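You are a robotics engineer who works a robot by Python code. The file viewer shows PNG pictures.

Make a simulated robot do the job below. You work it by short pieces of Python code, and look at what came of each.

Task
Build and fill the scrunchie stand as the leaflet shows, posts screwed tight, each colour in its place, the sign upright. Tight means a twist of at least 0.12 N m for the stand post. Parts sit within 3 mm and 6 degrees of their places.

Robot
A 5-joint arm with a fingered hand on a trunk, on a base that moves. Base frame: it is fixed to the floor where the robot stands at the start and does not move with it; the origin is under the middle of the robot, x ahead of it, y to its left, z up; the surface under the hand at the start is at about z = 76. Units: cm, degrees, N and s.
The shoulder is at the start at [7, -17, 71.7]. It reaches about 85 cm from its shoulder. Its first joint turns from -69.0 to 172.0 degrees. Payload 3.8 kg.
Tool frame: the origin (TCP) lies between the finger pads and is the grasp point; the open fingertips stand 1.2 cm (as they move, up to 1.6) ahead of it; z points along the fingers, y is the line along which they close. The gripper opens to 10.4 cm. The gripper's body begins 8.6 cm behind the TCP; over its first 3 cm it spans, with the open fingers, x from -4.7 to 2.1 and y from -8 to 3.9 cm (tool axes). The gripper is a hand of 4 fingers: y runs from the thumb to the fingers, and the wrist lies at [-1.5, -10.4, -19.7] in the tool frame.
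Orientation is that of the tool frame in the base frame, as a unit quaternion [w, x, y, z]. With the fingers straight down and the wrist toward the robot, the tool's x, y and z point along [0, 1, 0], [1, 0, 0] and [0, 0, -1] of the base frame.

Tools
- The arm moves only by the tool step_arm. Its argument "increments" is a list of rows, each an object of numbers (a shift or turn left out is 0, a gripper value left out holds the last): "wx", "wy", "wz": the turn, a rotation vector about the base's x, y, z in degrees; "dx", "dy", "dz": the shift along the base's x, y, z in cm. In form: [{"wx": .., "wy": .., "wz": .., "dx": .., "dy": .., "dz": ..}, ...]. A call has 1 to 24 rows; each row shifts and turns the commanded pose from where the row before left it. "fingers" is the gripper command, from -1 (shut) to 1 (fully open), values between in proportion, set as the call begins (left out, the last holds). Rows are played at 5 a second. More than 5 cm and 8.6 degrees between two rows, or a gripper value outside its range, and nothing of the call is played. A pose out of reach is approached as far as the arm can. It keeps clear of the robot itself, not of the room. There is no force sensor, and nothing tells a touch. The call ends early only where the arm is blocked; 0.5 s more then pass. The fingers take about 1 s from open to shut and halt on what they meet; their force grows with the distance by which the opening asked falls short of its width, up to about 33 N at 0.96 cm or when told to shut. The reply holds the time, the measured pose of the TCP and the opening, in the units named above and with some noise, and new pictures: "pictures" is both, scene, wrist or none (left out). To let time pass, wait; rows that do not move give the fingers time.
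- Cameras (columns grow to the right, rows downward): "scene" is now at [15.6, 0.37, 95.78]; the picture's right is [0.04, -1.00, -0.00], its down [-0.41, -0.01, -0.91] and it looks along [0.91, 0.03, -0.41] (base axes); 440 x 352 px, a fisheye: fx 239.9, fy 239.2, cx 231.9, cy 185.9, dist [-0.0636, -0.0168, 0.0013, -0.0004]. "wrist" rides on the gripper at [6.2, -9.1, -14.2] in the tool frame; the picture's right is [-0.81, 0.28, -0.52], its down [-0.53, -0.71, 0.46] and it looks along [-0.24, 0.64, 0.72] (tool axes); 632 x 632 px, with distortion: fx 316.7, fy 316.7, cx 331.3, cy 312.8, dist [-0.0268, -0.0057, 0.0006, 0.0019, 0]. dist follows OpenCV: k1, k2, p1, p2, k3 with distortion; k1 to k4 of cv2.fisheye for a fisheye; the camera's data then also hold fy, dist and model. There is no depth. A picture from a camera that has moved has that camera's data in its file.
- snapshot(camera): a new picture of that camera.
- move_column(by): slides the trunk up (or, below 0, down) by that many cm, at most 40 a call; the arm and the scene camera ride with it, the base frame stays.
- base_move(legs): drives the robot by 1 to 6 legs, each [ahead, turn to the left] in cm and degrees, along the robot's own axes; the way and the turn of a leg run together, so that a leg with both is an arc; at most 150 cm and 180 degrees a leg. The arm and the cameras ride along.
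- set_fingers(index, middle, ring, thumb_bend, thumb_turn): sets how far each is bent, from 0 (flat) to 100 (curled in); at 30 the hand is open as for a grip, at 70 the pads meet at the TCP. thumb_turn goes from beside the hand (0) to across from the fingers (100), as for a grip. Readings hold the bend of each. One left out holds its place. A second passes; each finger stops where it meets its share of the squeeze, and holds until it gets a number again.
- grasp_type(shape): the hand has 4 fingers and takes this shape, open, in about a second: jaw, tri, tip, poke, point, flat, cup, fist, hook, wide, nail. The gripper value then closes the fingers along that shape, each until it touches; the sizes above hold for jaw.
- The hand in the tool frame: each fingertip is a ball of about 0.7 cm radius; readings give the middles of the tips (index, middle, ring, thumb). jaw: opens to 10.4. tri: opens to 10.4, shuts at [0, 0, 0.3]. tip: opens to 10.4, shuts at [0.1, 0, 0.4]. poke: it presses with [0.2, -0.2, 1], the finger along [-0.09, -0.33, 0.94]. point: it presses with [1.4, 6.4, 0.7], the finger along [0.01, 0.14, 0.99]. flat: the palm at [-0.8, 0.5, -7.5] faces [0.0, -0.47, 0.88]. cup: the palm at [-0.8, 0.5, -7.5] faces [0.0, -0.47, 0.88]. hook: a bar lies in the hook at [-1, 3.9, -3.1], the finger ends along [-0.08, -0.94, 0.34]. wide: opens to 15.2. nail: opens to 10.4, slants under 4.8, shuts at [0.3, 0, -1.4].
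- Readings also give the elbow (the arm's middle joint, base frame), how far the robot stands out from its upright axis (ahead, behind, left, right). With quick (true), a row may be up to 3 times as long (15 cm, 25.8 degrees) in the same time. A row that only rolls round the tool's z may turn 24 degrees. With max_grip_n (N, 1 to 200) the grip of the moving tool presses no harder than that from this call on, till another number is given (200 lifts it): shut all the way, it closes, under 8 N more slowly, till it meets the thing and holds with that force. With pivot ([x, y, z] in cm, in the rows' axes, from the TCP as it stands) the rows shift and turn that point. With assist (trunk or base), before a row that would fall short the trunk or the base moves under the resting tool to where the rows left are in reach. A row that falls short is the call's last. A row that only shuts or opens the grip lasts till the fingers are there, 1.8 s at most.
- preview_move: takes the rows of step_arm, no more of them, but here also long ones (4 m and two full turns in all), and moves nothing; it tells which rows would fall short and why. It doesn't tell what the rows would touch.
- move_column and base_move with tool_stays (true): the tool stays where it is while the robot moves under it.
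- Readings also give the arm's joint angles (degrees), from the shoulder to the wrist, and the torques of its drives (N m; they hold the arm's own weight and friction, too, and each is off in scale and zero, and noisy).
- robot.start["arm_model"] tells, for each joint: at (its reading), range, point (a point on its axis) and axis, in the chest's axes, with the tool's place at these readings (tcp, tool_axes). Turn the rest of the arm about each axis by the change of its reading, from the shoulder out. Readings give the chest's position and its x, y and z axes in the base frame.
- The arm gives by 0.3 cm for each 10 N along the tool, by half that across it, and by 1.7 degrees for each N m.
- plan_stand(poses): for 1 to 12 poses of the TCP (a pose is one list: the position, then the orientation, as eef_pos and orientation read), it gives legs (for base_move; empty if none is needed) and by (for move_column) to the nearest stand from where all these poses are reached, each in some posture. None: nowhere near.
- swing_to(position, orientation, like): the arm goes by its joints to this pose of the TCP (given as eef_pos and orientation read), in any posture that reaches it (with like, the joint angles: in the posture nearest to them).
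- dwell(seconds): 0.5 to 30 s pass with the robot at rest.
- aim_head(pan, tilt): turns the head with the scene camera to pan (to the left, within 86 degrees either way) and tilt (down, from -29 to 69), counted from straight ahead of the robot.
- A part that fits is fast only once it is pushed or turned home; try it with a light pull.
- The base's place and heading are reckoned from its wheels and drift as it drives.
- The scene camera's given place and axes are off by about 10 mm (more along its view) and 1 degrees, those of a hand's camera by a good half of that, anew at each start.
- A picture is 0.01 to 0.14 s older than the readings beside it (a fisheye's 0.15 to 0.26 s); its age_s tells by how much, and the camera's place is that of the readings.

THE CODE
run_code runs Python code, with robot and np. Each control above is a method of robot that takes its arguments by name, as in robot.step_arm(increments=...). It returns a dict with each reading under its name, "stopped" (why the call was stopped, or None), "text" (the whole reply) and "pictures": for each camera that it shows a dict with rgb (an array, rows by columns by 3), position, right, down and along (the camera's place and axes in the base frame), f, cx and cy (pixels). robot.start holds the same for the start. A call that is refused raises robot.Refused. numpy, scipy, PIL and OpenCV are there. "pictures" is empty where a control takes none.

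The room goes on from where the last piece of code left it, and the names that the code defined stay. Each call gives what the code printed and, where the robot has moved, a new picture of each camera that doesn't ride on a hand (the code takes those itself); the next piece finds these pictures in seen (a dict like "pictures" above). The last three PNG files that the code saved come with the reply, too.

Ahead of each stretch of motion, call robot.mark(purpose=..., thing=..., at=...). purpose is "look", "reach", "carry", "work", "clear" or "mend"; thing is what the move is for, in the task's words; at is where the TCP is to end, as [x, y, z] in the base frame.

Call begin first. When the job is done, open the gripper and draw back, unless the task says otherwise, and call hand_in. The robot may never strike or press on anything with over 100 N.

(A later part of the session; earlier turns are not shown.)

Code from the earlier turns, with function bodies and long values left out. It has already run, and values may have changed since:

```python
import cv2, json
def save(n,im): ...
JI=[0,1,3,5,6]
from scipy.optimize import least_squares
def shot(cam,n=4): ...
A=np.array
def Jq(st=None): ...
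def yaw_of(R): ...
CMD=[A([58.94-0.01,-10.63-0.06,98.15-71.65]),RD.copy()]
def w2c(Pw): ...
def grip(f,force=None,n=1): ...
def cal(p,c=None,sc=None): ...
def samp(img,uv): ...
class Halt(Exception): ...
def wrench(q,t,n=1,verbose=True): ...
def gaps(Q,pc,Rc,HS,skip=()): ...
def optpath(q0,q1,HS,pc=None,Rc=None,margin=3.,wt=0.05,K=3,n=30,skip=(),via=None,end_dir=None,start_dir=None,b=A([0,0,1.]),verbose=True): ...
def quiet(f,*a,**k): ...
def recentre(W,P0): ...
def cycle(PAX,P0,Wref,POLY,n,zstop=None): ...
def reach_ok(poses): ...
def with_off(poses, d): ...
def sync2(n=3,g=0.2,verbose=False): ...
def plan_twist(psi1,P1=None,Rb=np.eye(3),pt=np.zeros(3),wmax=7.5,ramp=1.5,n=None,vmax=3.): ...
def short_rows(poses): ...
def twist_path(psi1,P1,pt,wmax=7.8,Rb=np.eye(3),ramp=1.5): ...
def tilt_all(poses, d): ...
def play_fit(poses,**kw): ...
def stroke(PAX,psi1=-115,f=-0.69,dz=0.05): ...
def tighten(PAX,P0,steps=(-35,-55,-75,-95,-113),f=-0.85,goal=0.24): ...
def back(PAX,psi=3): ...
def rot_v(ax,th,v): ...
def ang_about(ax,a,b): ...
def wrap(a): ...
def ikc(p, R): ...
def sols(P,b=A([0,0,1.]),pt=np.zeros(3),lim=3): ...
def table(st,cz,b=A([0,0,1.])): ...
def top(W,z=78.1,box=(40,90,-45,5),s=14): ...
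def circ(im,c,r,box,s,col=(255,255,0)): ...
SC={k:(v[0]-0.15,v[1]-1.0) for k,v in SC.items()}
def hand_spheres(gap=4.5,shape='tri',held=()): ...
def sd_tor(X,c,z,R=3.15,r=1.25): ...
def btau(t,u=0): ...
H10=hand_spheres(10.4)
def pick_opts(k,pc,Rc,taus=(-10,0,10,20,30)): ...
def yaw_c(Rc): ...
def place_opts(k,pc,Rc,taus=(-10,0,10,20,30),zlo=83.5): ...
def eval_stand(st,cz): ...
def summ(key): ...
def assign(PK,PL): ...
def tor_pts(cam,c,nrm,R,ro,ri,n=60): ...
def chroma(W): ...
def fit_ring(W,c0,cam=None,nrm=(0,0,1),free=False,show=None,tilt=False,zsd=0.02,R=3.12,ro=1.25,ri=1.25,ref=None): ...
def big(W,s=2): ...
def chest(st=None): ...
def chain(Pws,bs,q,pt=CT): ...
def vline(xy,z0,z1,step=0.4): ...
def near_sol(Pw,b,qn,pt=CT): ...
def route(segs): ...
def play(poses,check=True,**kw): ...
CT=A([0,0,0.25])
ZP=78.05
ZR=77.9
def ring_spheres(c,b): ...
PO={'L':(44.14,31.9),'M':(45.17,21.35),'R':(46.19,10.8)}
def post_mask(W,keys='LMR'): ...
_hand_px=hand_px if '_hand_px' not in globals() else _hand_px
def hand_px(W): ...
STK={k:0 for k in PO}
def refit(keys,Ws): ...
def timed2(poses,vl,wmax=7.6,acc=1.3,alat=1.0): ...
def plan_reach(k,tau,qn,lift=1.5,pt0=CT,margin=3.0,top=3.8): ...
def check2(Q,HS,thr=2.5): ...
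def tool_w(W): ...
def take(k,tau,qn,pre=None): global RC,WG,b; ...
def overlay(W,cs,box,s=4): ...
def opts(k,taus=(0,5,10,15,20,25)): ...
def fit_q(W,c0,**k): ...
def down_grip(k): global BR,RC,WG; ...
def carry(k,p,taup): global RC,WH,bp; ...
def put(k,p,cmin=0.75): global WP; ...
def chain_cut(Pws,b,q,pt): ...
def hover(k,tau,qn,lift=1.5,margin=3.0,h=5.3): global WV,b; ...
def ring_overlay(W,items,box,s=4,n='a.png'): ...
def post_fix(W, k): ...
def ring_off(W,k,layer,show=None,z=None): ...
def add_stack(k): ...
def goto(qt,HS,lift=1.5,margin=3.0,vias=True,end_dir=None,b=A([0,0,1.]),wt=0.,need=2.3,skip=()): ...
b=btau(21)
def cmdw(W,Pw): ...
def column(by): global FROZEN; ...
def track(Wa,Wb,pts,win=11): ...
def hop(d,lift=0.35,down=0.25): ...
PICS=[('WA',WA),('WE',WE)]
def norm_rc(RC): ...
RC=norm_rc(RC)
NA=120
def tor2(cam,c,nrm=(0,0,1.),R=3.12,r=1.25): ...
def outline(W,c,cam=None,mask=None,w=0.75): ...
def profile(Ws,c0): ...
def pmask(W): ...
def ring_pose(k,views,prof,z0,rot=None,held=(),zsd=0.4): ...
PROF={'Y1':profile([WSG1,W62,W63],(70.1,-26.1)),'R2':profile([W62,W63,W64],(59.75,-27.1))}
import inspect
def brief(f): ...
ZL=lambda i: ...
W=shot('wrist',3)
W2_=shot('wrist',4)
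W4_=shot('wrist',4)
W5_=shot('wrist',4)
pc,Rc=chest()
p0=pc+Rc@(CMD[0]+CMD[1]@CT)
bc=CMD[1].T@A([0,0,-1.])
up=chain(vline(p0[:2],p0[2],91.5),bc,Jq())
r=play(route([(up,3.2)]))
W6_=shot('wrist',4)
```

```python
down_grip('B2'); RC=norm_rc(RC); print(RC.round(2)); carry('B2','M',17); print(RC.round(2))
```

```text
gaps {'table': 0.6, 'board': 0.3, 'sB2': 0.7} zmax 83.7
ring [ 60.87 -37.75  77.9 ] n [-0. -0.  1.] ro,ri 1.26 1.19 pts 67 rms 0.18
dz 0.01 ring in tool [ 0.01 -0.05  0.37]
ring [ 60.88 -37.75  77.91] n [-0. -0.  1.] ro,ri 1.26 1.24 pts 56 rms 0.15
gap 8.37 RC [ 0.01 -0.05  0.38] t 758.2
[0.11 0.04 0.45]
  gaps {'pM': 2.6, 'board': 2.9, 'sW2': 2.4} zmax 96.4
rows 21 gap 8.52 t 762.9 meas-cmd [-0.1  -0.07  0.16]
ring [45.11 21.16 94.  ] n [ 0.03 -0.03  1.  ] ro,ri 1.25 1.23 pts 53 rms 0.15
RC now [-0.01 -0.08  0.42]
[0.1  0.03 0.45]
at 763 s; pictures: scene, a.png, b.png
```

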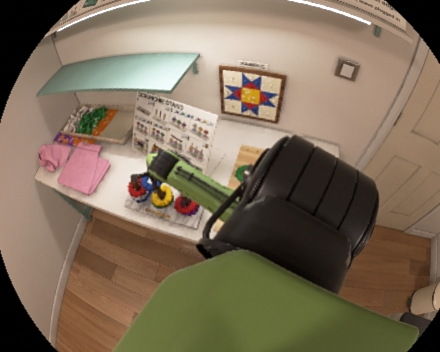

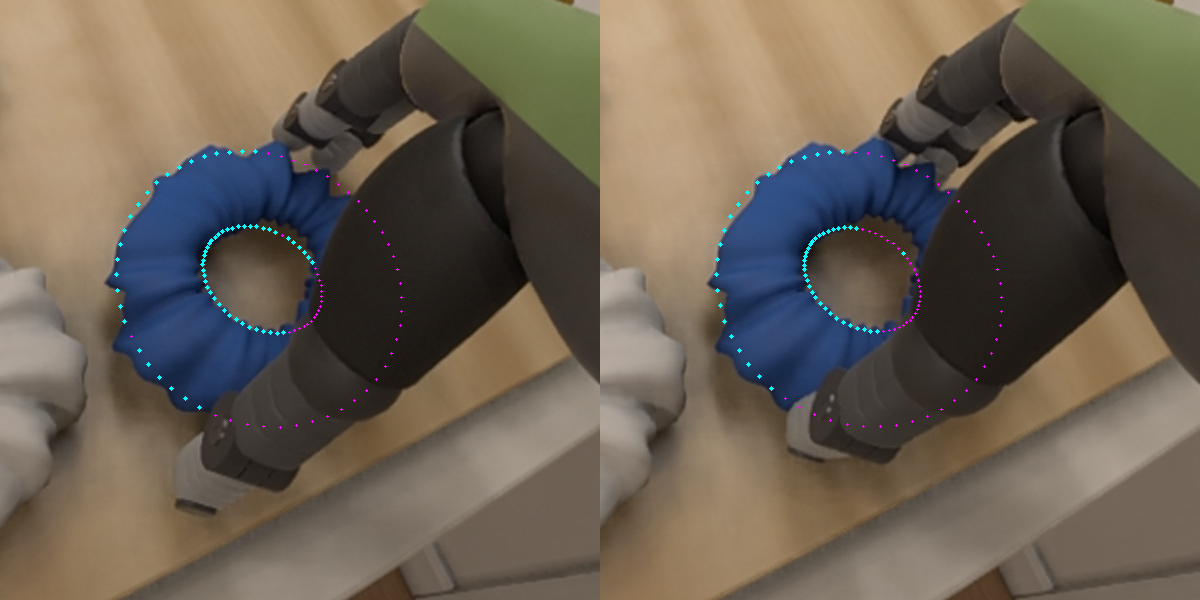

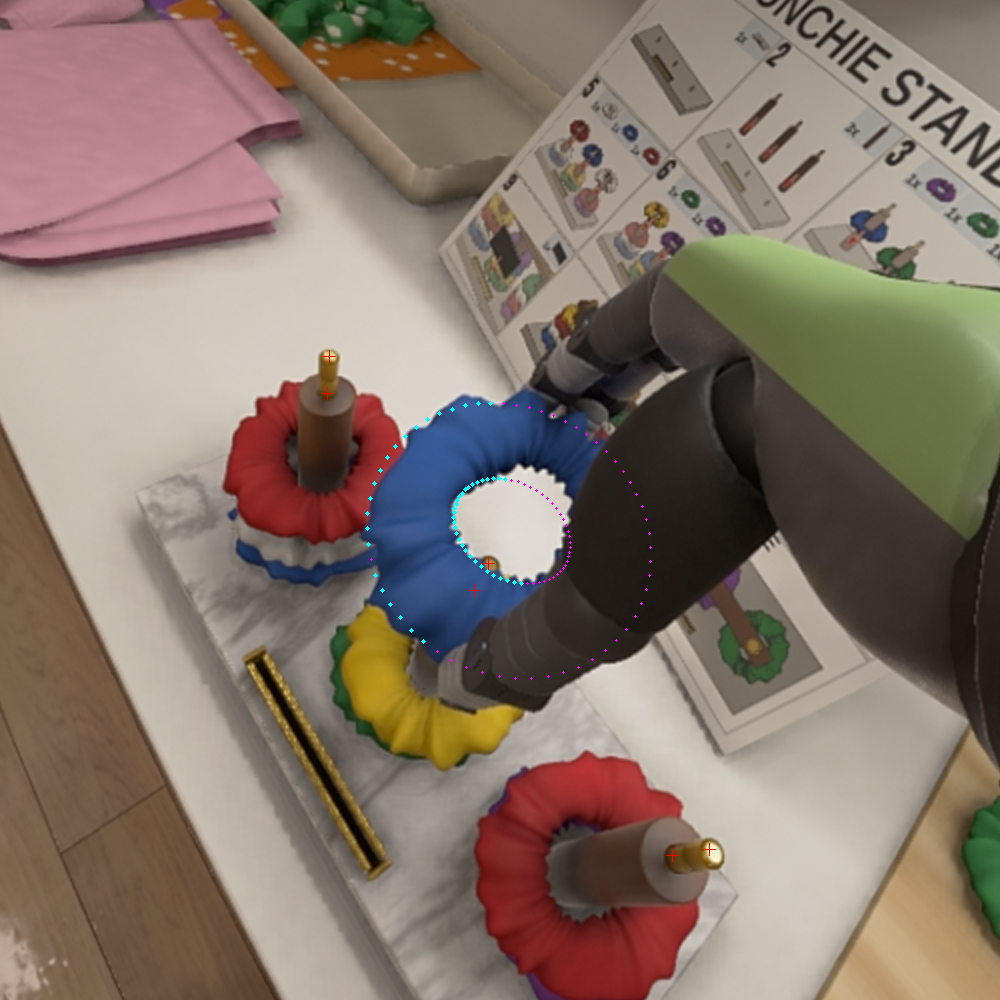

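```python
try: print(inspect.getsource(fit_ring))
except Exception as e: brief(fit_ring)
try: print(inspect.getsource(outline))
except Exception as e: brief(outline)
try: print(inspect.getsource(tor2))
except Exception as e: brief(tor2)
```

```text
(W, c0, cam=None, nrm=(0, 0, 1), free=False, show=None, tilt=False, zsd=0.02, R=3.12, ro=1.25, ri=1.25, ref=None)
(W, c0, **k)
at 763 s; pictures: none, as the robot has not moved
```

```python
HELDM=cv2.circle(np.zeros((632,632),np.uint8),(335,362),84,1,-1)
def held_pose(W,prof,rot0,show=None,zsd=0.25,w=0.9):
    pt,Rt=tool_w(W); cam=cal(W); c0=pt+Rt@RC; n0=Rt@b
    x=np.zeros(5)
    for it in range(2):
        nn=n0+[x[3],x[4],0]
        ch=chroma(W); hm=_hand_px(W); U,N,S,uc,hz=tor2(cam,c0+x[:3],nn)
        def vis(U):
            ok=(U>2).all(1)&(U<629).all(1); Ui=np.clip(U.round().astype(int),0,631); return ok&(hm[Ui[:,1],Ui[:,0]]==0)
        rf=np.median(samp(ch,uc[vis(uc)]),0); s=np.linspace(-w,w,61); Pp=U[:,None]+(s[None,:]*S[:,None])[...,None]*N[:,None]; d=np.linalg.norm(samp(ch,np.clip(Pp,0,630))-rf,axis=2)
        thr=np.clip(0.55*np.median(d[:,-6:],1,keepdims=True),0.02,0.14); ins=np.clip((thr-d)/(0.3*thr),-1,1); sc=2*np.cumsum(ins,1)-ins.sum(1,keepdims=True); i=sc.argmax(1); E=Pp[np.arange(len(i)),i]
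        ok=vis(E)&vis(E-2*N)&vis(E+2*N)&(i>2)&(i<58)&(sc.max(1)>40)
        def res(x,sh):
            pr=np.r_[np.roll(prof[:NA],sh),np.roll(prof[NA:],sh)]; U,N,S,_,_=tor2(cam,c0+x[:3],n0+[x[3],x[4],0]); kk=ok
            return np.r_[((((E-U)*N).sum(1)/S-np.nan_to_num(pr)*hz**2)/(0.08+0.35*(1-hz)+0.12*np.isnan(pr)))[kk]/2,x[2]/zsd,x[3:]/0.15]
        best=[]
        for sh in range(int(rot0/3)-5,int(rot0/3)+6):
            so=least_squares(res,x,args=(sh,),loss='soft_l1',max_nfev=8); best.append((so.cost/len(so.fun),sh,so.x))
        c_,sh,x=min(best,key=lambda t:t[0])
    nn=n0+[x[3],x[4],0]; nn/=np.linalg.norm(nn); c=c0+x[:3]; nt=Rt.T@nn
    print('c',c.round(2),'in tool',(Rt.T@(c-pt)).round(2),'n',nn.round(3),'n tool',nt.round(3),'tau',round(np.degrees(np.arctan2(-nt[1],-nt[2])),1),'rot',sh*3,'cost',round(c_,3),'n',ok.sum())
    if show is not None:
        U,*_=tor2(cam,c,nn); s_=show.shape[0]/632
        for u,o,e in zip(U,ok,E):
            cv2.circle(show,(int((u[0]+.5)*s_),int((u[1]+.5)*s_)),1,(255,0,255),-1)
            if o: cv2.circle(show,(int((e[0]+.5)*s_),int((e[1]+.5)*s_)),1,(0,255,255),-1)
    return Rt.T@(c-pt),nt
PROF['B2']=profile([WV],SC['B2'])
print(b, btau(15))
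im1=big(WG); held_pose(WG,PROF['B2'],0,im1)
rot=wrap(yaw_of(tool_w(WH)[1])-yaw_of(tool_w(WG)[1])); print(rot)
im2=big(WH); held_pose(WH,PROF['B2'],rot,im2)
save('a.png',np.hstack([im1[450:1050,400:1000],im2[450:1050,400:1000]]))
```

```text
prof [ 61.06 -37.73  77.9 ] 152
[-0.25881905  0.          0.96592583] [-0.25881905  0.          0.96592583]
c [ 61.04 -37.71  78.21] in tool [-0.01  0.08  0.06] n [ 0.249 -0.024 -0.968] n tool [-0.459  0.127  0.88 ] tau -171.8 rot 0 cost 0.255 n 127
-12.861212289096613
c [45.39 21.45 94.02] in tool [0.03 0.33 0.41] n [ 0.228 -0.059 -0.972] n tool [-0.472  0.137  0.871] tau -171.1 rot -24 cost 0.117 n 129
at 763 s; pictures: a.png
```

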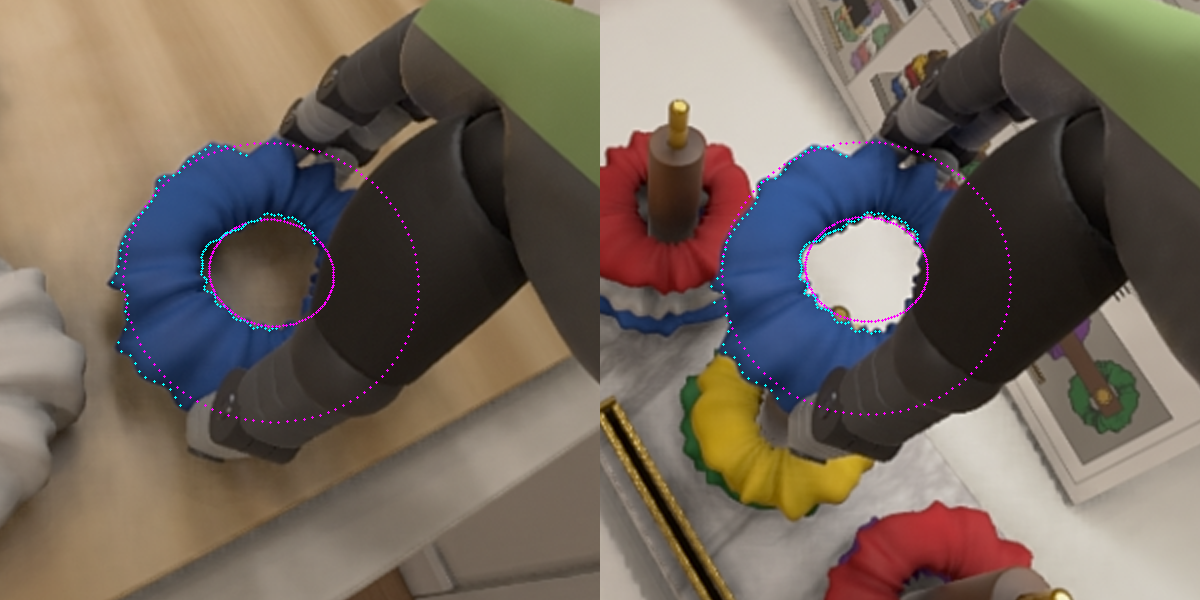

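```python
def btau2(tx,ty):
    v=A([-np.sin(np.radians(tx)),np.sin(np.radians(ty)),0]); v[2]=np.sqrt(1-v@v); return v
pc,Rc=chest(); RCn=A([0.05,0.22,0.4])
for t,ty in ((17,0),(22,0),(22,5),(24,5),(26,5),(26,7),(24,7)):
    for a,q,s in sols(w2c([*PO['M'],83.95]),btau2(t,ty),RCn):
        g,_,_=gaps(q[None],pc,Rc,H10,skip=()); ns=sorted(g,key=lambda n:g[n].min())[:4]; print('tau',t,ty,'yaw',round(wrap(a+79.5)),q.round(0),round(s,2),[(n,float(g[n].min().round(1))) for n in ns])
```

```text
tau 17 0 yaw 43 [  4.  12.  80. -45.  46.] 0.86 [('pM', 1.4), ('kM', 1.6), ('kL', 2.6), ('pR', 2.9)]
tau 22 0 yaw 39 [  3.  12.  80. -42.  52.] 0.89 [('kM', 1.5), ('pM', 1.8), ('pR', 2.0), ('kL', 3.0)]
tau 22 5 yaw 32 [  4.  12.  80. -48.  57.] 0.83 [('kM', 1.2), ('pM', 2.0), ('pR', 2.4), ('kL', 3.5)]
tau 24 5 yaw 31 [  4.  12.  80. -46.  60.] 0.85 [('kM', 1.2), ('pR', 2.0), ('pM', 2.2), ('kL', 3.7)]
tau 26 5 yaw 29 [  3.  12.  80. -45.  62.] 0.87 [('kM', 1.1), ('pR', 1.6), ('pM', 2.4), ('kL', 3.8)]
tau 26 7 yaw 27 [  4.  12.  80. -47.  65.] 0.84 [('kM', 1.0), ('pR', 1.6), ('pM', 2.5), ('marble', 3.9)]
tau 24 7 yaw 28 [  4.  12.  80. -49.  63.] 0.82 [('kM', 1.0), ('pR', 2.1), ('pM', 2.3), ('kL', 3.9)]
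at 763 s; pictures: none, as the robot has not moved
```

```python
bp=btau2(25,5); RC=A([0.08,0.2,0.42])
robot.mark(purpose="carry",thing="blue scrunchie to the middle post",at=[45.15,21.38,84.2])
put('B2','M'); print(STK)
D=dict(PICS)
ring_pose('M',[D['B2put']],PROF['B2'],83.45,zsd=0.1)
opts('W2',(10,15,20,25))
```

```text
release z 83.99 rest 83.44 yaw 31
gap 8.32 dz -0.11 F [-0.6 -1.4 -3.3]
ring [44.97 21.21 83.48] n [-0. -0.  1.] ro,ri 1.28 1.25 pts 19 rms 0.25
off post [-0.18 -0.17] t 766.7
{'L': 3, 'M': 3, 'R': 2}
M offset [-0.25  0.56] z 83.44 tilt [2.7 0.1] rot 180 cost 0.055 vs 0.549 n 18
W2 tau 10 yaw 73 [-58.  34.  57.  40.  45.] 0.62 sY2 -0.2
W2 tau 15 yaw 66 [-56.  34.  53.  43.  53.] 0.66 sY2 0.3
W2 tau 20 yaw 60 [-54.  33.  48.  48.  60.] 0.71 sY2 0.8
W2 tau 25 yaw -95 [ -46.   23.   90.  -83. -166.] 0.89 sY2 -0.4
W2 tau 25 yaw 54 [-51.  31.  41.  54.  66.] 0.77 sY2 1.4
at 767 s; pictures: scene, c.png
```

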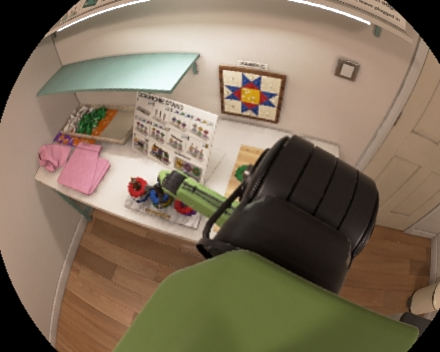

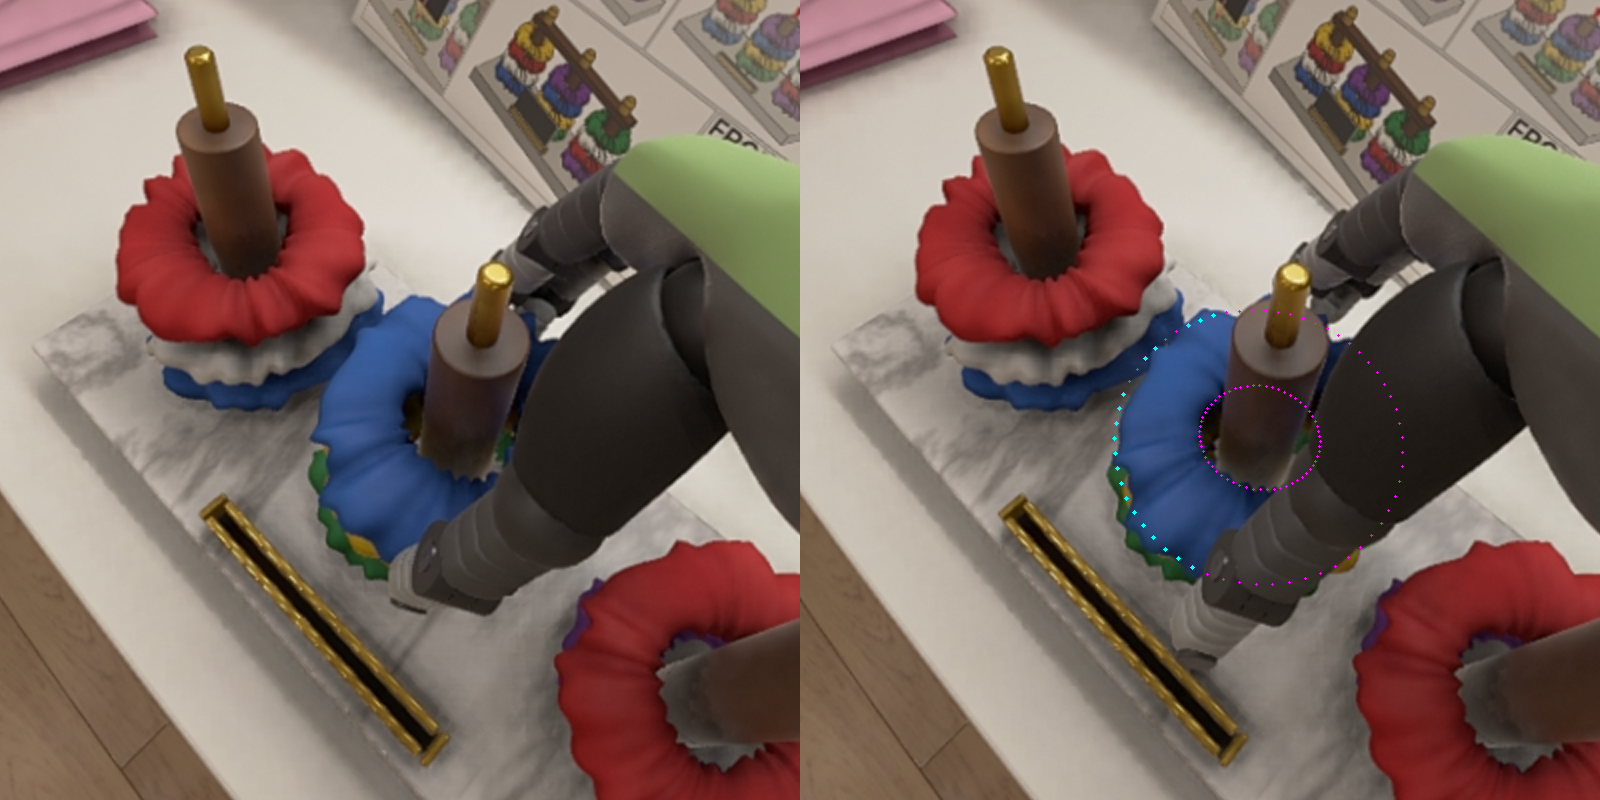

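```python
try:
    hover('W2',20,[-54,33,48,47,60],lift=6.5)
except Halt as e: print('Halt',e)
PICS.append(('W2board',WV))
```

```text
Halt chain [ 50.6 -38.6  83.4] 0.40 0.38
at 767 s; pictures: none, as the robot has not moved
```

```python
b=btau(19)
qp=near_sol([*SC['W2'],ZP],b,[-54,33,48,47,60]); print(qp)
for h in (4.0,4.5,5.0,5.3):
    try: dn=chain(vline(SC['W2'],ZP,ZP+h),b,qp); print(h,dn[-1].round(0))
    except Halt as e: print(h,e)
pc,Rc=chest(); g,_,_=gaps(qp[None],pc,Rc,H10,skip=('sW2',)); print({n:float(g[n].min().round(1)) for n in g if g[n].min()<3})
```

```text
[-54.45642648  32.85009972  49.28226406  47.01394074  58.54594927]
4.0 [-63.  39.  60.  46.  56.]
4.5 [-64.  40.  61.  46.  55.]
5.0 chain [ 50.6 -38.6  83. ] 0.22 0.21
5.3 chain [ 50.6 -38.6  83.4] 0.87 0.84
{'table': 0.6, 'board': 0.2, 'sY2': 0.7}
at 767 s; pictures: none, as the robot has not moved
```

```python
try:
    hover('W2',19,[-54,33,48,47,60],lift=6.5,h=4.4)
except Halt as e: print('Halt',e)
PICS.append(('W2board',WV))
```

```text
gaps {'sW2': 2.8} zmax 91.4
  slack 0.47 len 61
ring [ 50.31 -38.44  77.9 ] n [-0.  0.  1.] ro,ri 1.26 1.32 pts 83 rms 0.17
rows 22 t 771.6 shift [-0.29  0.16] meas-cmd [ 0.06  0.02 -0.  ]
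at 772 s; pictures: scene, a.png
```

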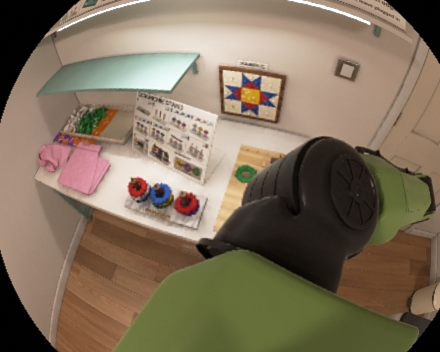

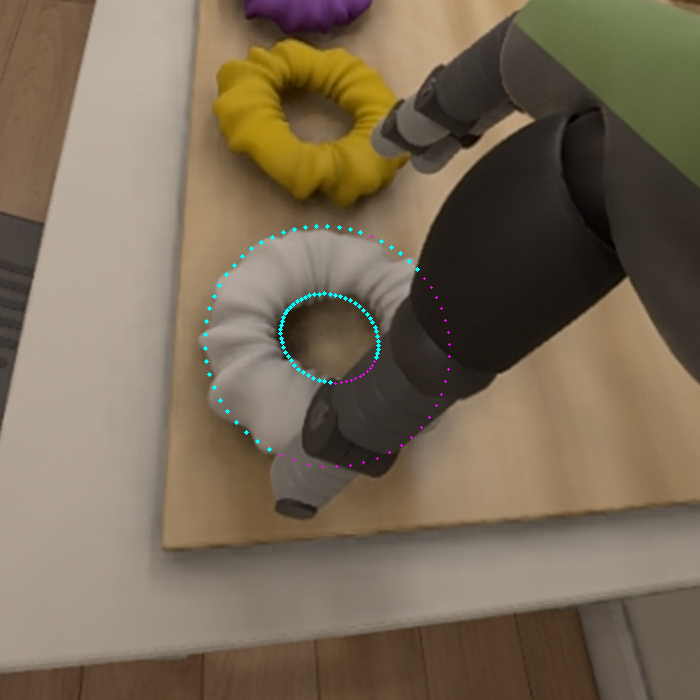

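```python
for k in ('Y2','P2'):
    try:
        c,n,pts,rms=fit_q(WV,[*SC[k],ZR]); print(k,(c[:2]-SC[k]).round(2))
    except Exception as e: print(k,e)
PROF['W2']=profile([WV],SC['W2'])
qp=near_sol([*SC['W2'],ZP],b,[-54,33,48,47,60]); g,_,_=gaps(qp[None],pc,Rc,H10,skip=('sW2',)); print({n:float(g[n].min().round(1)) for n in g if g[n].min()<3})
if g['sY2'].min()>0.3:
    down_grip('W2'); im1=big(WG); rc,nt=held_pose(WG,PROF['W2'],0,im1); save('b.png',im1[450:1050,400:1000]); print(b.round(3))
```

```text
ring [ 49.48 -27.98  77.9 ] n [ 0. -0.  1.] ro,ri 1.28 1.34 pts 96 rms 0.2
Y2 [0.13 0.22]
ring [ 48.19 -17.11  77.9 ] n [-0. -0.  1.] ro,ri 1.1 1.27 pts 98 rms 0.22
P2 [-0.14  0.44]
 prof [ 50.29 -38.44  77.9 ] 191
{'table': 0.6, 'board': 0.2, 'sY2': 0.4}
  gaps {'table': 0.6, 'board': 0.2, 'sY2': 0.4, 'sW2': 0.7} zmax 82.8
ring [ 50.47 -38.46  77.9 ] n [-0.  0.  1.] ro,ri 1.27 1.37 pts 71 rms 0.18
dz -0.07 ring in tool [-0.26 -0.    0.35]
ring [ 50.77 -38.44  77.92] n [-0.  0.  1.] ro,ri 1.3 1.29 pts 61 rms 0.17
gap 8.03 RC [-0.44  0.1   0.38] t 774.6
c [ 50.56 -38.97  79.  ] in tool [-0.15 -0.46 -0.67] n [ 0.079  0.028 -0.996] n tool [-0.381  0.052  0.923] tau -176.8 rot -12 cost 0.274 n 150
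[-0.326  0.     0.946]
at 775 s; pictures: scene, a.png, b.png
```

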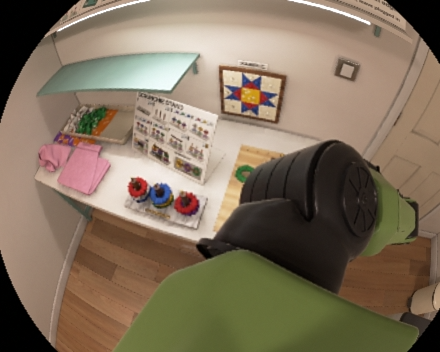

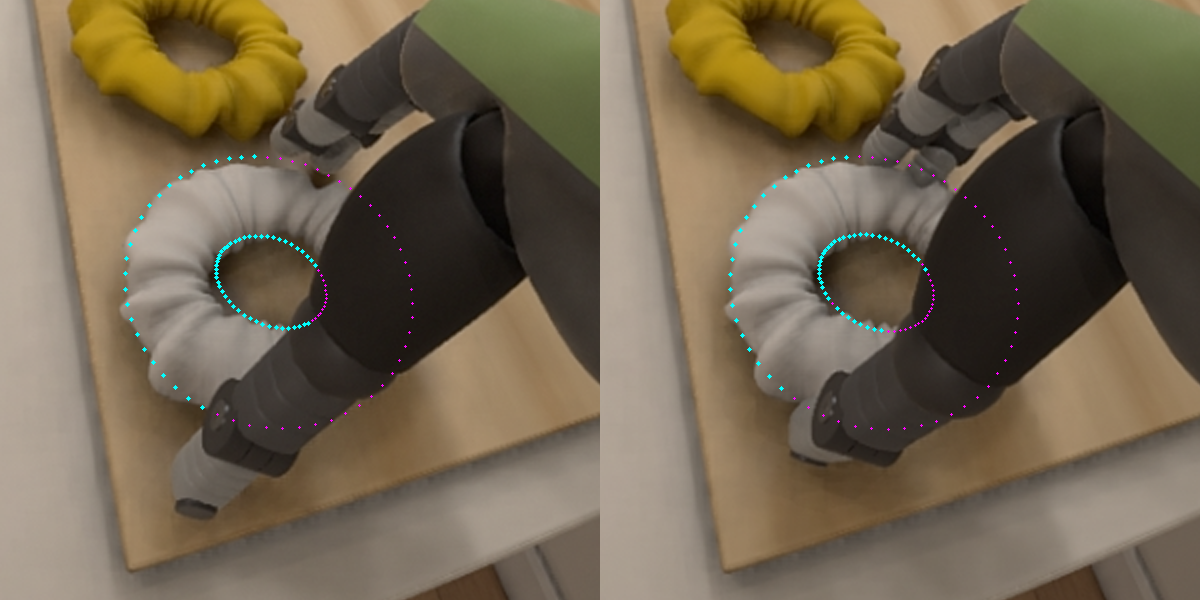

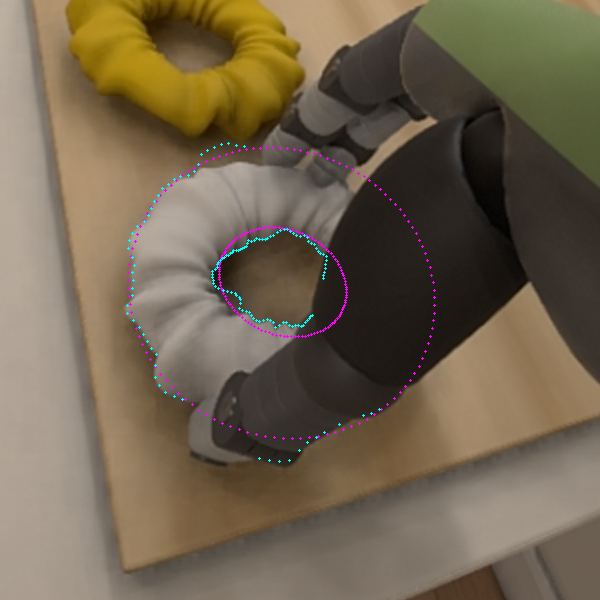

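```python
RC=norm_rc(RC); RC0=RC.copy(); print(RC.round(2))
pc,Rc=chest()
for t in (17,19,21,23):
    for a,q,s in sols(w2c([*PO['R'],83.95]),btau(t),RC):
        g,_,_=gaps(q[None],pc,Rc,H10,skip=()); ns=sorted(g,key=lambda n:g[n].min())[:4]; print('tau',t,'yaw',round(wrap(a+79.5)),q.round(0),round(s,2),[(n,float(g[n].min().round(1))) for n in ns])
carry('W2','R',21); print(RC.round(2))
```

```text
[-0.21  0.1   0.45]
tau 17 yaw 40 [-13.  19.  96. -45.  56.] 0.79 [('pR', 1.4), ('kR', 1.7), ('kM', 2.6), ('marble', 4.9)]
tau 17 yaw -120 [  43.    8.   17. -101. -162.] 0.53 [('pR', 1.3), ('kR', 1.7), ('kM', 1.7), ('pM', 3.4)]
tau 19 yaw 38 [-14.  19.  95. -44.  58.] 0.8 [('pR', 1.5), ('kR', 1.7), ('kM', 2.8), ('marble', 4.9)]
tau 21 yaw 37 [-14.  19.  95. -42.  61.] 0.81 [('pR', 1.7), ('kR', 1.7), ('kM', 3.0), ('marble', 4.9)]
tau 23 yaw 36 [-15.  19.  95. -40.  63.] 0.82 [('kR', 1.7), ('pR', 1.8), ('kM', 3.1), ('marble', 4.8)]
  gaps {'pR': 2.6, 'board': 2.8, 'sY2': 2.2} zmax 95.5
rows 19 gap 8.04 t 778.8 meas-cmd [-0.05  0.01  0.03]
ring [46.39 10.8  93.95] n [ 0.02 -0.04  1.  ] ro,ri 1.26 1.25 pts 22 rms 0.13
RC now [-0.57  0.31  0.32]
[-0.21  0.1   0.45]
at 779 s; pictures: scene, b.png
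```

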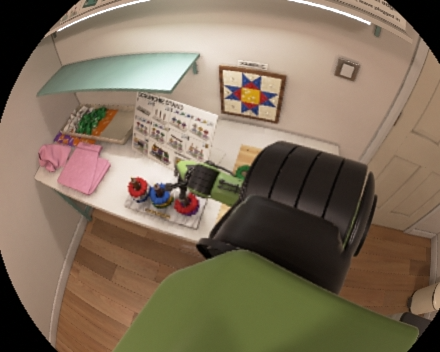

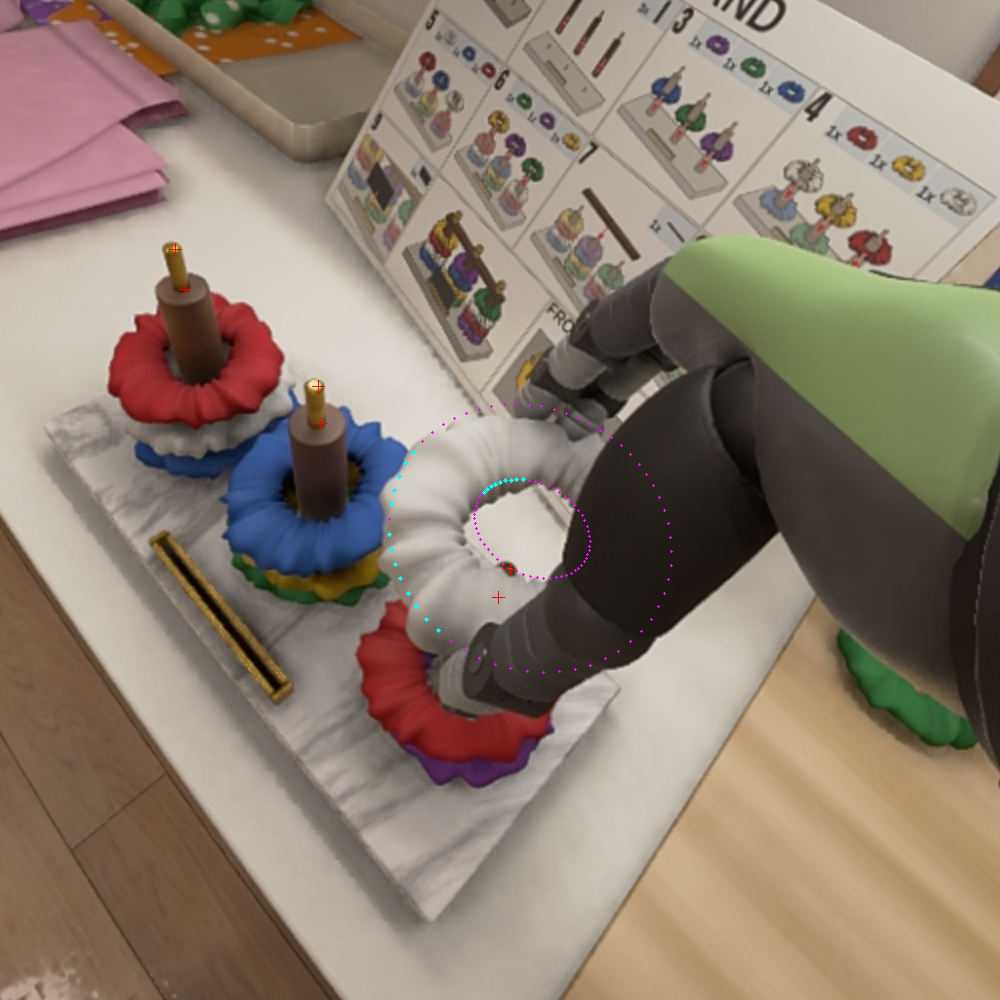

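```python
RC=A([-0.25,0.08,0.45])
robot.mark(purpose="carry",thing="white scrunchie to the right post",at=[46.22,10.88,84.2])
put('W2','R'); print(STK)
D=dict(PICS)
ring_pose('M',[D['W2put'],D['W2held'],D['W2hover']],PROF['B2'],83.45,zsd=0.15,held=[D['W2held'],D['W2hover']])
PROF['R1']=profile([D['R1board']],SC['R1'])
ring_pose('L',[D['W2put'],D['Ymu'],D['Ymr'],D['B2put']],PROF['R1'],83.45,zsd=0.15)
opts('Y2',(5,10,15,20))
```

```text
release z 83.99 rest 83.44 yaw 37
gap 8.04 dz 0.03 F [-0.   1.1  1.1]
ring [46.08 10.78 83.45] n [-0. -0.  1.] ro,ri 1.26 1.25 pts 16 rms 0.18
off post [-0.14 -0.1 ] t 781.9
{'L': 3, 'M': 3, 'R': 3}
M offset [ 0.07 -0.38] z 83.65 tilt [ 0.4 -3. ] rot 342 cost 0.197 vs 0.353 n 311
 prof [57.89 -6.01 77.9 ] 178
L offset [-0.27  0.27] z 83.46 tilt [-0.3 -0.6] rot 234 cost 0.161 vs 0.399 n 481
Y2 tau 5 yaw -66 [-39.  24.  97. -88. 157.] 0.7 sP2 0.3
Y2 tau 5 yaw 79 [-58.  37.  79.  17.  40.] 0.56 sP2 -0.3
Y2 tau 10 yaw -75 [-38.  23.  96. -90. 167.] 0.73 sP2 -0.2
Y2 tau 10 yaw 72 [-57.  37.  77.  19.  48.] 0.58 sP2 -0.0
Y2 tau 15 yaw 67 [-56.  36.  74.  23.  55.] 0.61 sP2 0.4
Y2 tau 20 yaw 61 [-55.  35.  70.  27.  62.] 0.64 sP2 0.8
at 782 s; pictures: scene, c.png
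```

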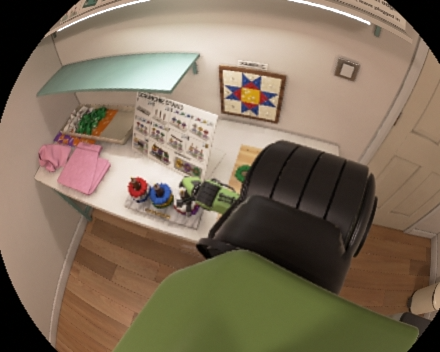

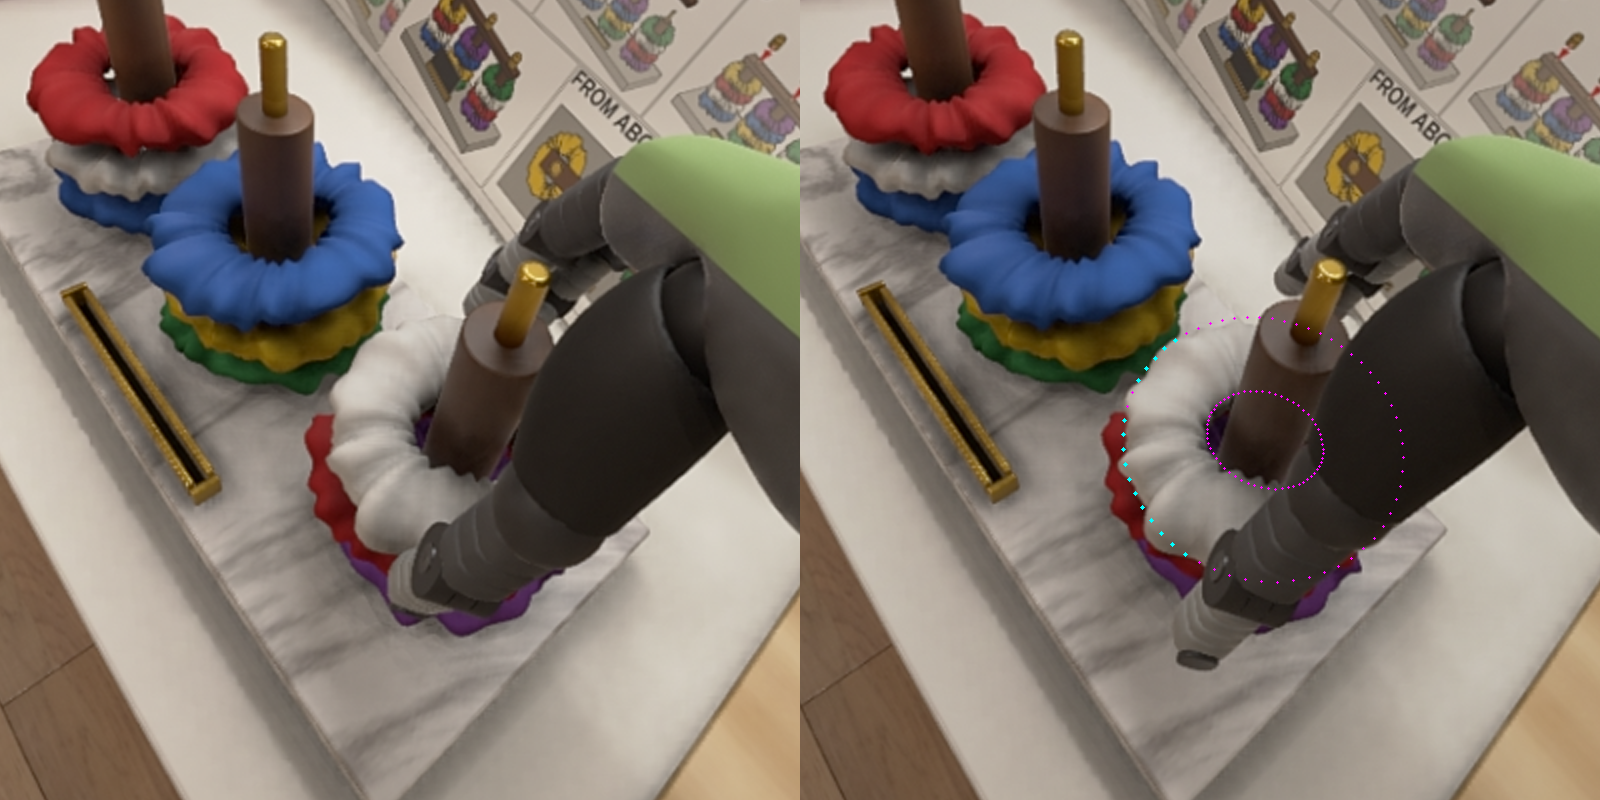

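```python
D=dict(PICS)
H_=[D[k] for k in ('B2hover','B2held','W2hover','W2held','R1held')]
for k in ('R1put','Ymh','Ymd','Ymu','Ymr','B2hover','B2put','W2hover','W2put'):
    try:
        print(k,(cal(D[k])['position']-[*PO['L'],83.5]).round(0),end=' '); ring_pose('L',[D[k]],PROF['R1'],83.5,rot=234,zsd=0.02,held=H_)
    except Exception as e: print(k,'ERR',e)
ring_pose('L',[D[k] for k in ('R1put','Ymh','Ymd','Ymu','Ymr','B2hover','B2put','W2hover','W2put')],PROF['R1'],83.5,rot=234,zsd=1,held=H_)
for k in ('W2hover','W2held','W2put'):
    print(k,(cal(D[k])['position']-[*PO['M'],83.5]).round(0),end=' '); ring_pose('M',[D[k]],PROF['B2'],83.5,rot=342,zsd=0.02,held=H_)
```

```text
R1put [-8. -6. 17.] L offset [0.1  0.04] z 83.5 tilt [ 0.9 -2.1] rot 222 cost 0.14 vs 0.194 n 48
Ymh [ -8. -16.  24.] L offset [-0.28  0.24] z 83.5 tilt [-2.4  0.1] rot 234 cost 0.166 vs 0.214 n 126
Ymd [ -7. -16.  15.] L offset [-0.32  0.2 ] z 83.5 tilt [ 0.8 -0.9] rot 234 cost 0.145 vs 0.172 n 127
Ymu [ -7. -16.  24.] L offset [-0.26  0.24] z 83.5 tilt [-2.1  0. ] rot 234 cost 0.136 vs 0.185 n 116
Ymr [ -7. -17.  15.] L offset [-0.32  0.15] z 83.5 tilt [ 0.7 -0.6] rot 234 cost 0.138 vs 0.165 n 129
B2hover [ -8. -16.  27.] L offset [-0.27  0.12] z 83.5 tilt [-6.   1.8] rot 237 cost 0.149 vs 0.162 n 88
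B2put [ -6. -16.  18.] L offset [-0.34  0.26] z 83.5 tilt [-0.6 -0.5] rot 234 cost 0.154 vs 0.182 n 134
W2hover [ -7. -26.  27.] L offset [-0.26  0.3 ] z 83.5 tilt [-0.5 -0.3] rot 234 cost 0.085 vs 0.113 n 105
W2put [ -7. -27.  17.] L offset [-0.21  0.46] z 83.5 tilt [ 1.  -2.6] rot 237 cost 0.111 vs 0.124 n 103
L offset [-0.28  0.22] z 83.5 tilt [-0.4 -0.1] rot 234 cost 0.168 vs 0.197 n 953
W2hover [ -8. -15.  27.] M offset [ 0.14 -0.17] z 83.5 tilt [-2.5 -5.4] rot 345 cost 0.207 vs 0.26 n 100
W2held [ -8. -16.  17.] M offset [ 0.11 -0.27] z 83.5 tilt [ 0.1 -2.1] rot 342 cost 0.184 vs 0.233 n 109
W2put [ -8. -16.  17.] M offset [ 0.1  -0.26] z 83.5 tilt [ 0.9 -2.4] rot 342 cost 0.189 vs 0.231 n 112
at 782 s; pictures: none, as the robot has not moved
```

```python
def reach_stack(p,c,z,tau,qn,thing,zh=91.5):
    global W_h,W_d
    bm=btau(tau); qm=near_sol([*c,z],bm,qn); dn=chain(vline(c,z,zh),bm,qm)[::-1]; g1=check2(dn,H10,1.0)
    pc,Rc=chest(); p0=pc+Rc@(CMD[0]+CMD[1]@CT); bc=CMD[1].T@A([0,0,-1.])
    up=chain(vline(p0[:2],p0[2],max(zh,p0[2]+1)),bc,Jq()); g2=check2(up,H10,1.0)
    Qf=optpath(up[-1],dn[0],H10,wt=0.0,margin=2.0,start_dir=[0,0,1],end_dir=[0,0,-1],K=4,n=30,verbose=False); g3=check2(Qf,H10,2.5)
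    if min(g1,g2)<0.3 or g3<1.0: raise Halt('clearance')
    robot.mark(purpose="mend",thing=thing,at=[float(c[0]),float(c[1]),z+0.25])
    r=play(route([(up,3.0),(Qf,4.0)])); W_h=shot('wrist',3)
    P=quiet(post_fix,W_h,p); print('post',P.round(2), 'meas-cmd',(A(r['eef_pos'])-pc-Rc@CMD[0]).round(2))
    if np.linalg.norm(P-A(PO[p]))>0.4: raise Halt('post off')
    r=play(route([(dn,2.2)])); W_d=shot('wrist',4)
    print('meas-cmd',(A(r['eef_pos'])-pc-Rc@CMD[0]).round(2), wrench(Jq(),A(r['joint torques'])[JI])[0][:3].round(1))
    save('a.png',np.hstack([big(W_h)[350:1264,300:1100],big(W_d)[350:1264,300:1100]]))
cR=A(PO['L'])+[-0.28,0.22]
pc,Rc=chest()
for t in (12,14,16,18):
    for a,q,s in sols(w2c([*cR,84.1]),btau(t),CT):
        g,_,_=gaps(q[None],pc,Rc,H10,skip=('kL',)); ns=sorted(g,key=lambda n:g[n].min())[:3]; print('tau',t,'yaw',round(wrap(a+79.5)),q.round(0),round(s,2),[(n,float(g[n].min().round(1))) for n in ns])
```

```text
tau 12 yaw 54 [ 26.   7.  50. -39.  29.] 0.83 [('pL', 0.9), ('kM', 2.5), ('pM', 3.9)]
tau 14 yaw 51 [ 26.   7.  51. -38.  32.] 0.84 [('pL', 1.0), ('kM', 2.8), ('pM', 3.6)]
tau 16 yaw 49 [ 25.   7.  51. -37.  35.] 0.85 [('pL', 1.1), ('kM', 3.0), ('pM', 3.2)]
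tau 18 yaw 47 [ 25.   7.  52. -36.  38.] 0.87 [('pL', 1.2), ('pM', 2.9), ('kM', 3.1)]
at 782 s; pictures: none, as the robot has not moved
```

```python
reach_stack('L',cR,83.8,15,[25,7,51,-37,33],"red scrunchie on the left post (3.6 mm off centre)")
PICS.append(('Rlh',W_h)); PICS.append(('Rld',W_d))
for W in (W_h,W_d):
    ring_pose('L',[W],PROF['R1'],83.5,rot=234,zsd=0.02); ring_pose('M',[W],PROF['B2'],83.5,rot=342,zsd=0.02)
```

```text
gaps {'pL': 0.8, 'kL': 0.8} zmax 91.8
  gaps {'kR': 0.7} zmax 91.8
  gaps {} zmax 92.7
post [44.08 31.67] meas-cmd [-0.17  0.07  0.11]
meas-cmd [-0.05 -0.13  0.12] [-0.4 -1.5 -1.9]
L offset [-0.09 -0.1 ] z 83.5 tilt [-4.  -5.3] rot 237 cost 0.166 vs 0.17 n 44
M offset [ 0.14 -0.28] z 83.5 tilt [ -4.6 -11.2] rot 339 cost 0.243 vs 0.345 n 122
L offset [-0.11 -0.34] z 83.5 tilt [-0.3 -5.7] rot 240 cost 0.108 vs 0.12 n 44
M offset [ 0.07 -0.27] z 83.5 tilt [ -3.2 -10. ] rot 339 cost 0.293 vs 0.359 n 127
at 786 s; pictures: scene, a.png
```

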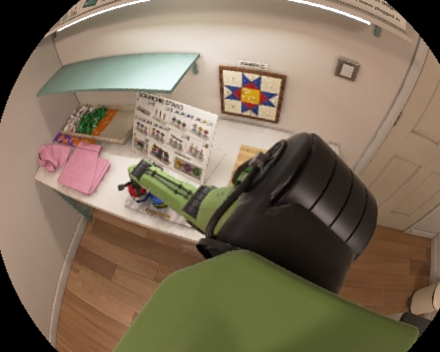

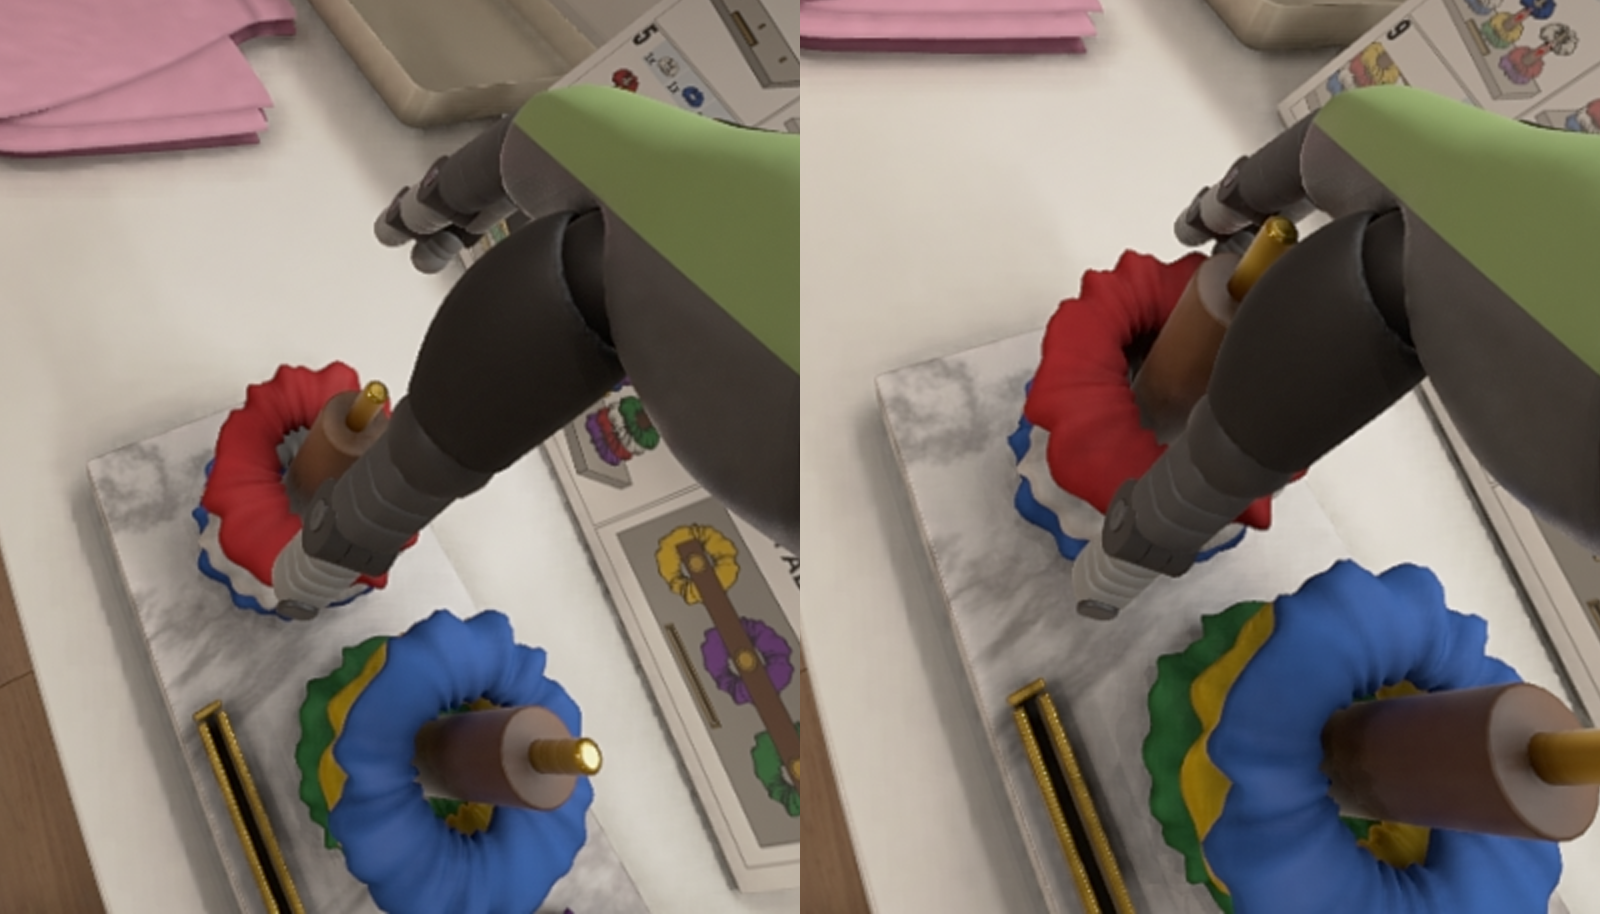

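```python
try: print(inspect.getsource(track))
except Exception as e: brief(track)
r=grip(0.48,6); print(r['finger_gap']); W3_=shot('wrist',4); PICS.append(('Rlg',W3_)); e0=A(r['eef_pos'])
save('a.png',np.hstack([big(W_d)[450:1050,300:900],big(W3_)[450:1050,300:900]]))
```

```text
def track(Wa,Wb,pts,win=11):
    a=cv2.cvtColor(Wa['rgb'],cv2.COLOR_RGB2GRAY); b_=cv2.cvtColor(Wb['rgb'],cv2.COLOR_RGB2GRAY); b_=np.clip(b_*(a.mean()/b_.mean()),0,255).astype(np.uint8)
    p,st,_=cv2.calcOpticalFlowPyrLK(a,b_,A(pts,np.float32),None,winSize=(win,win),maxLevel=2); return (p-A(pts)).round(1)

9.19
at 787 s; pictures: scene, a.png
```

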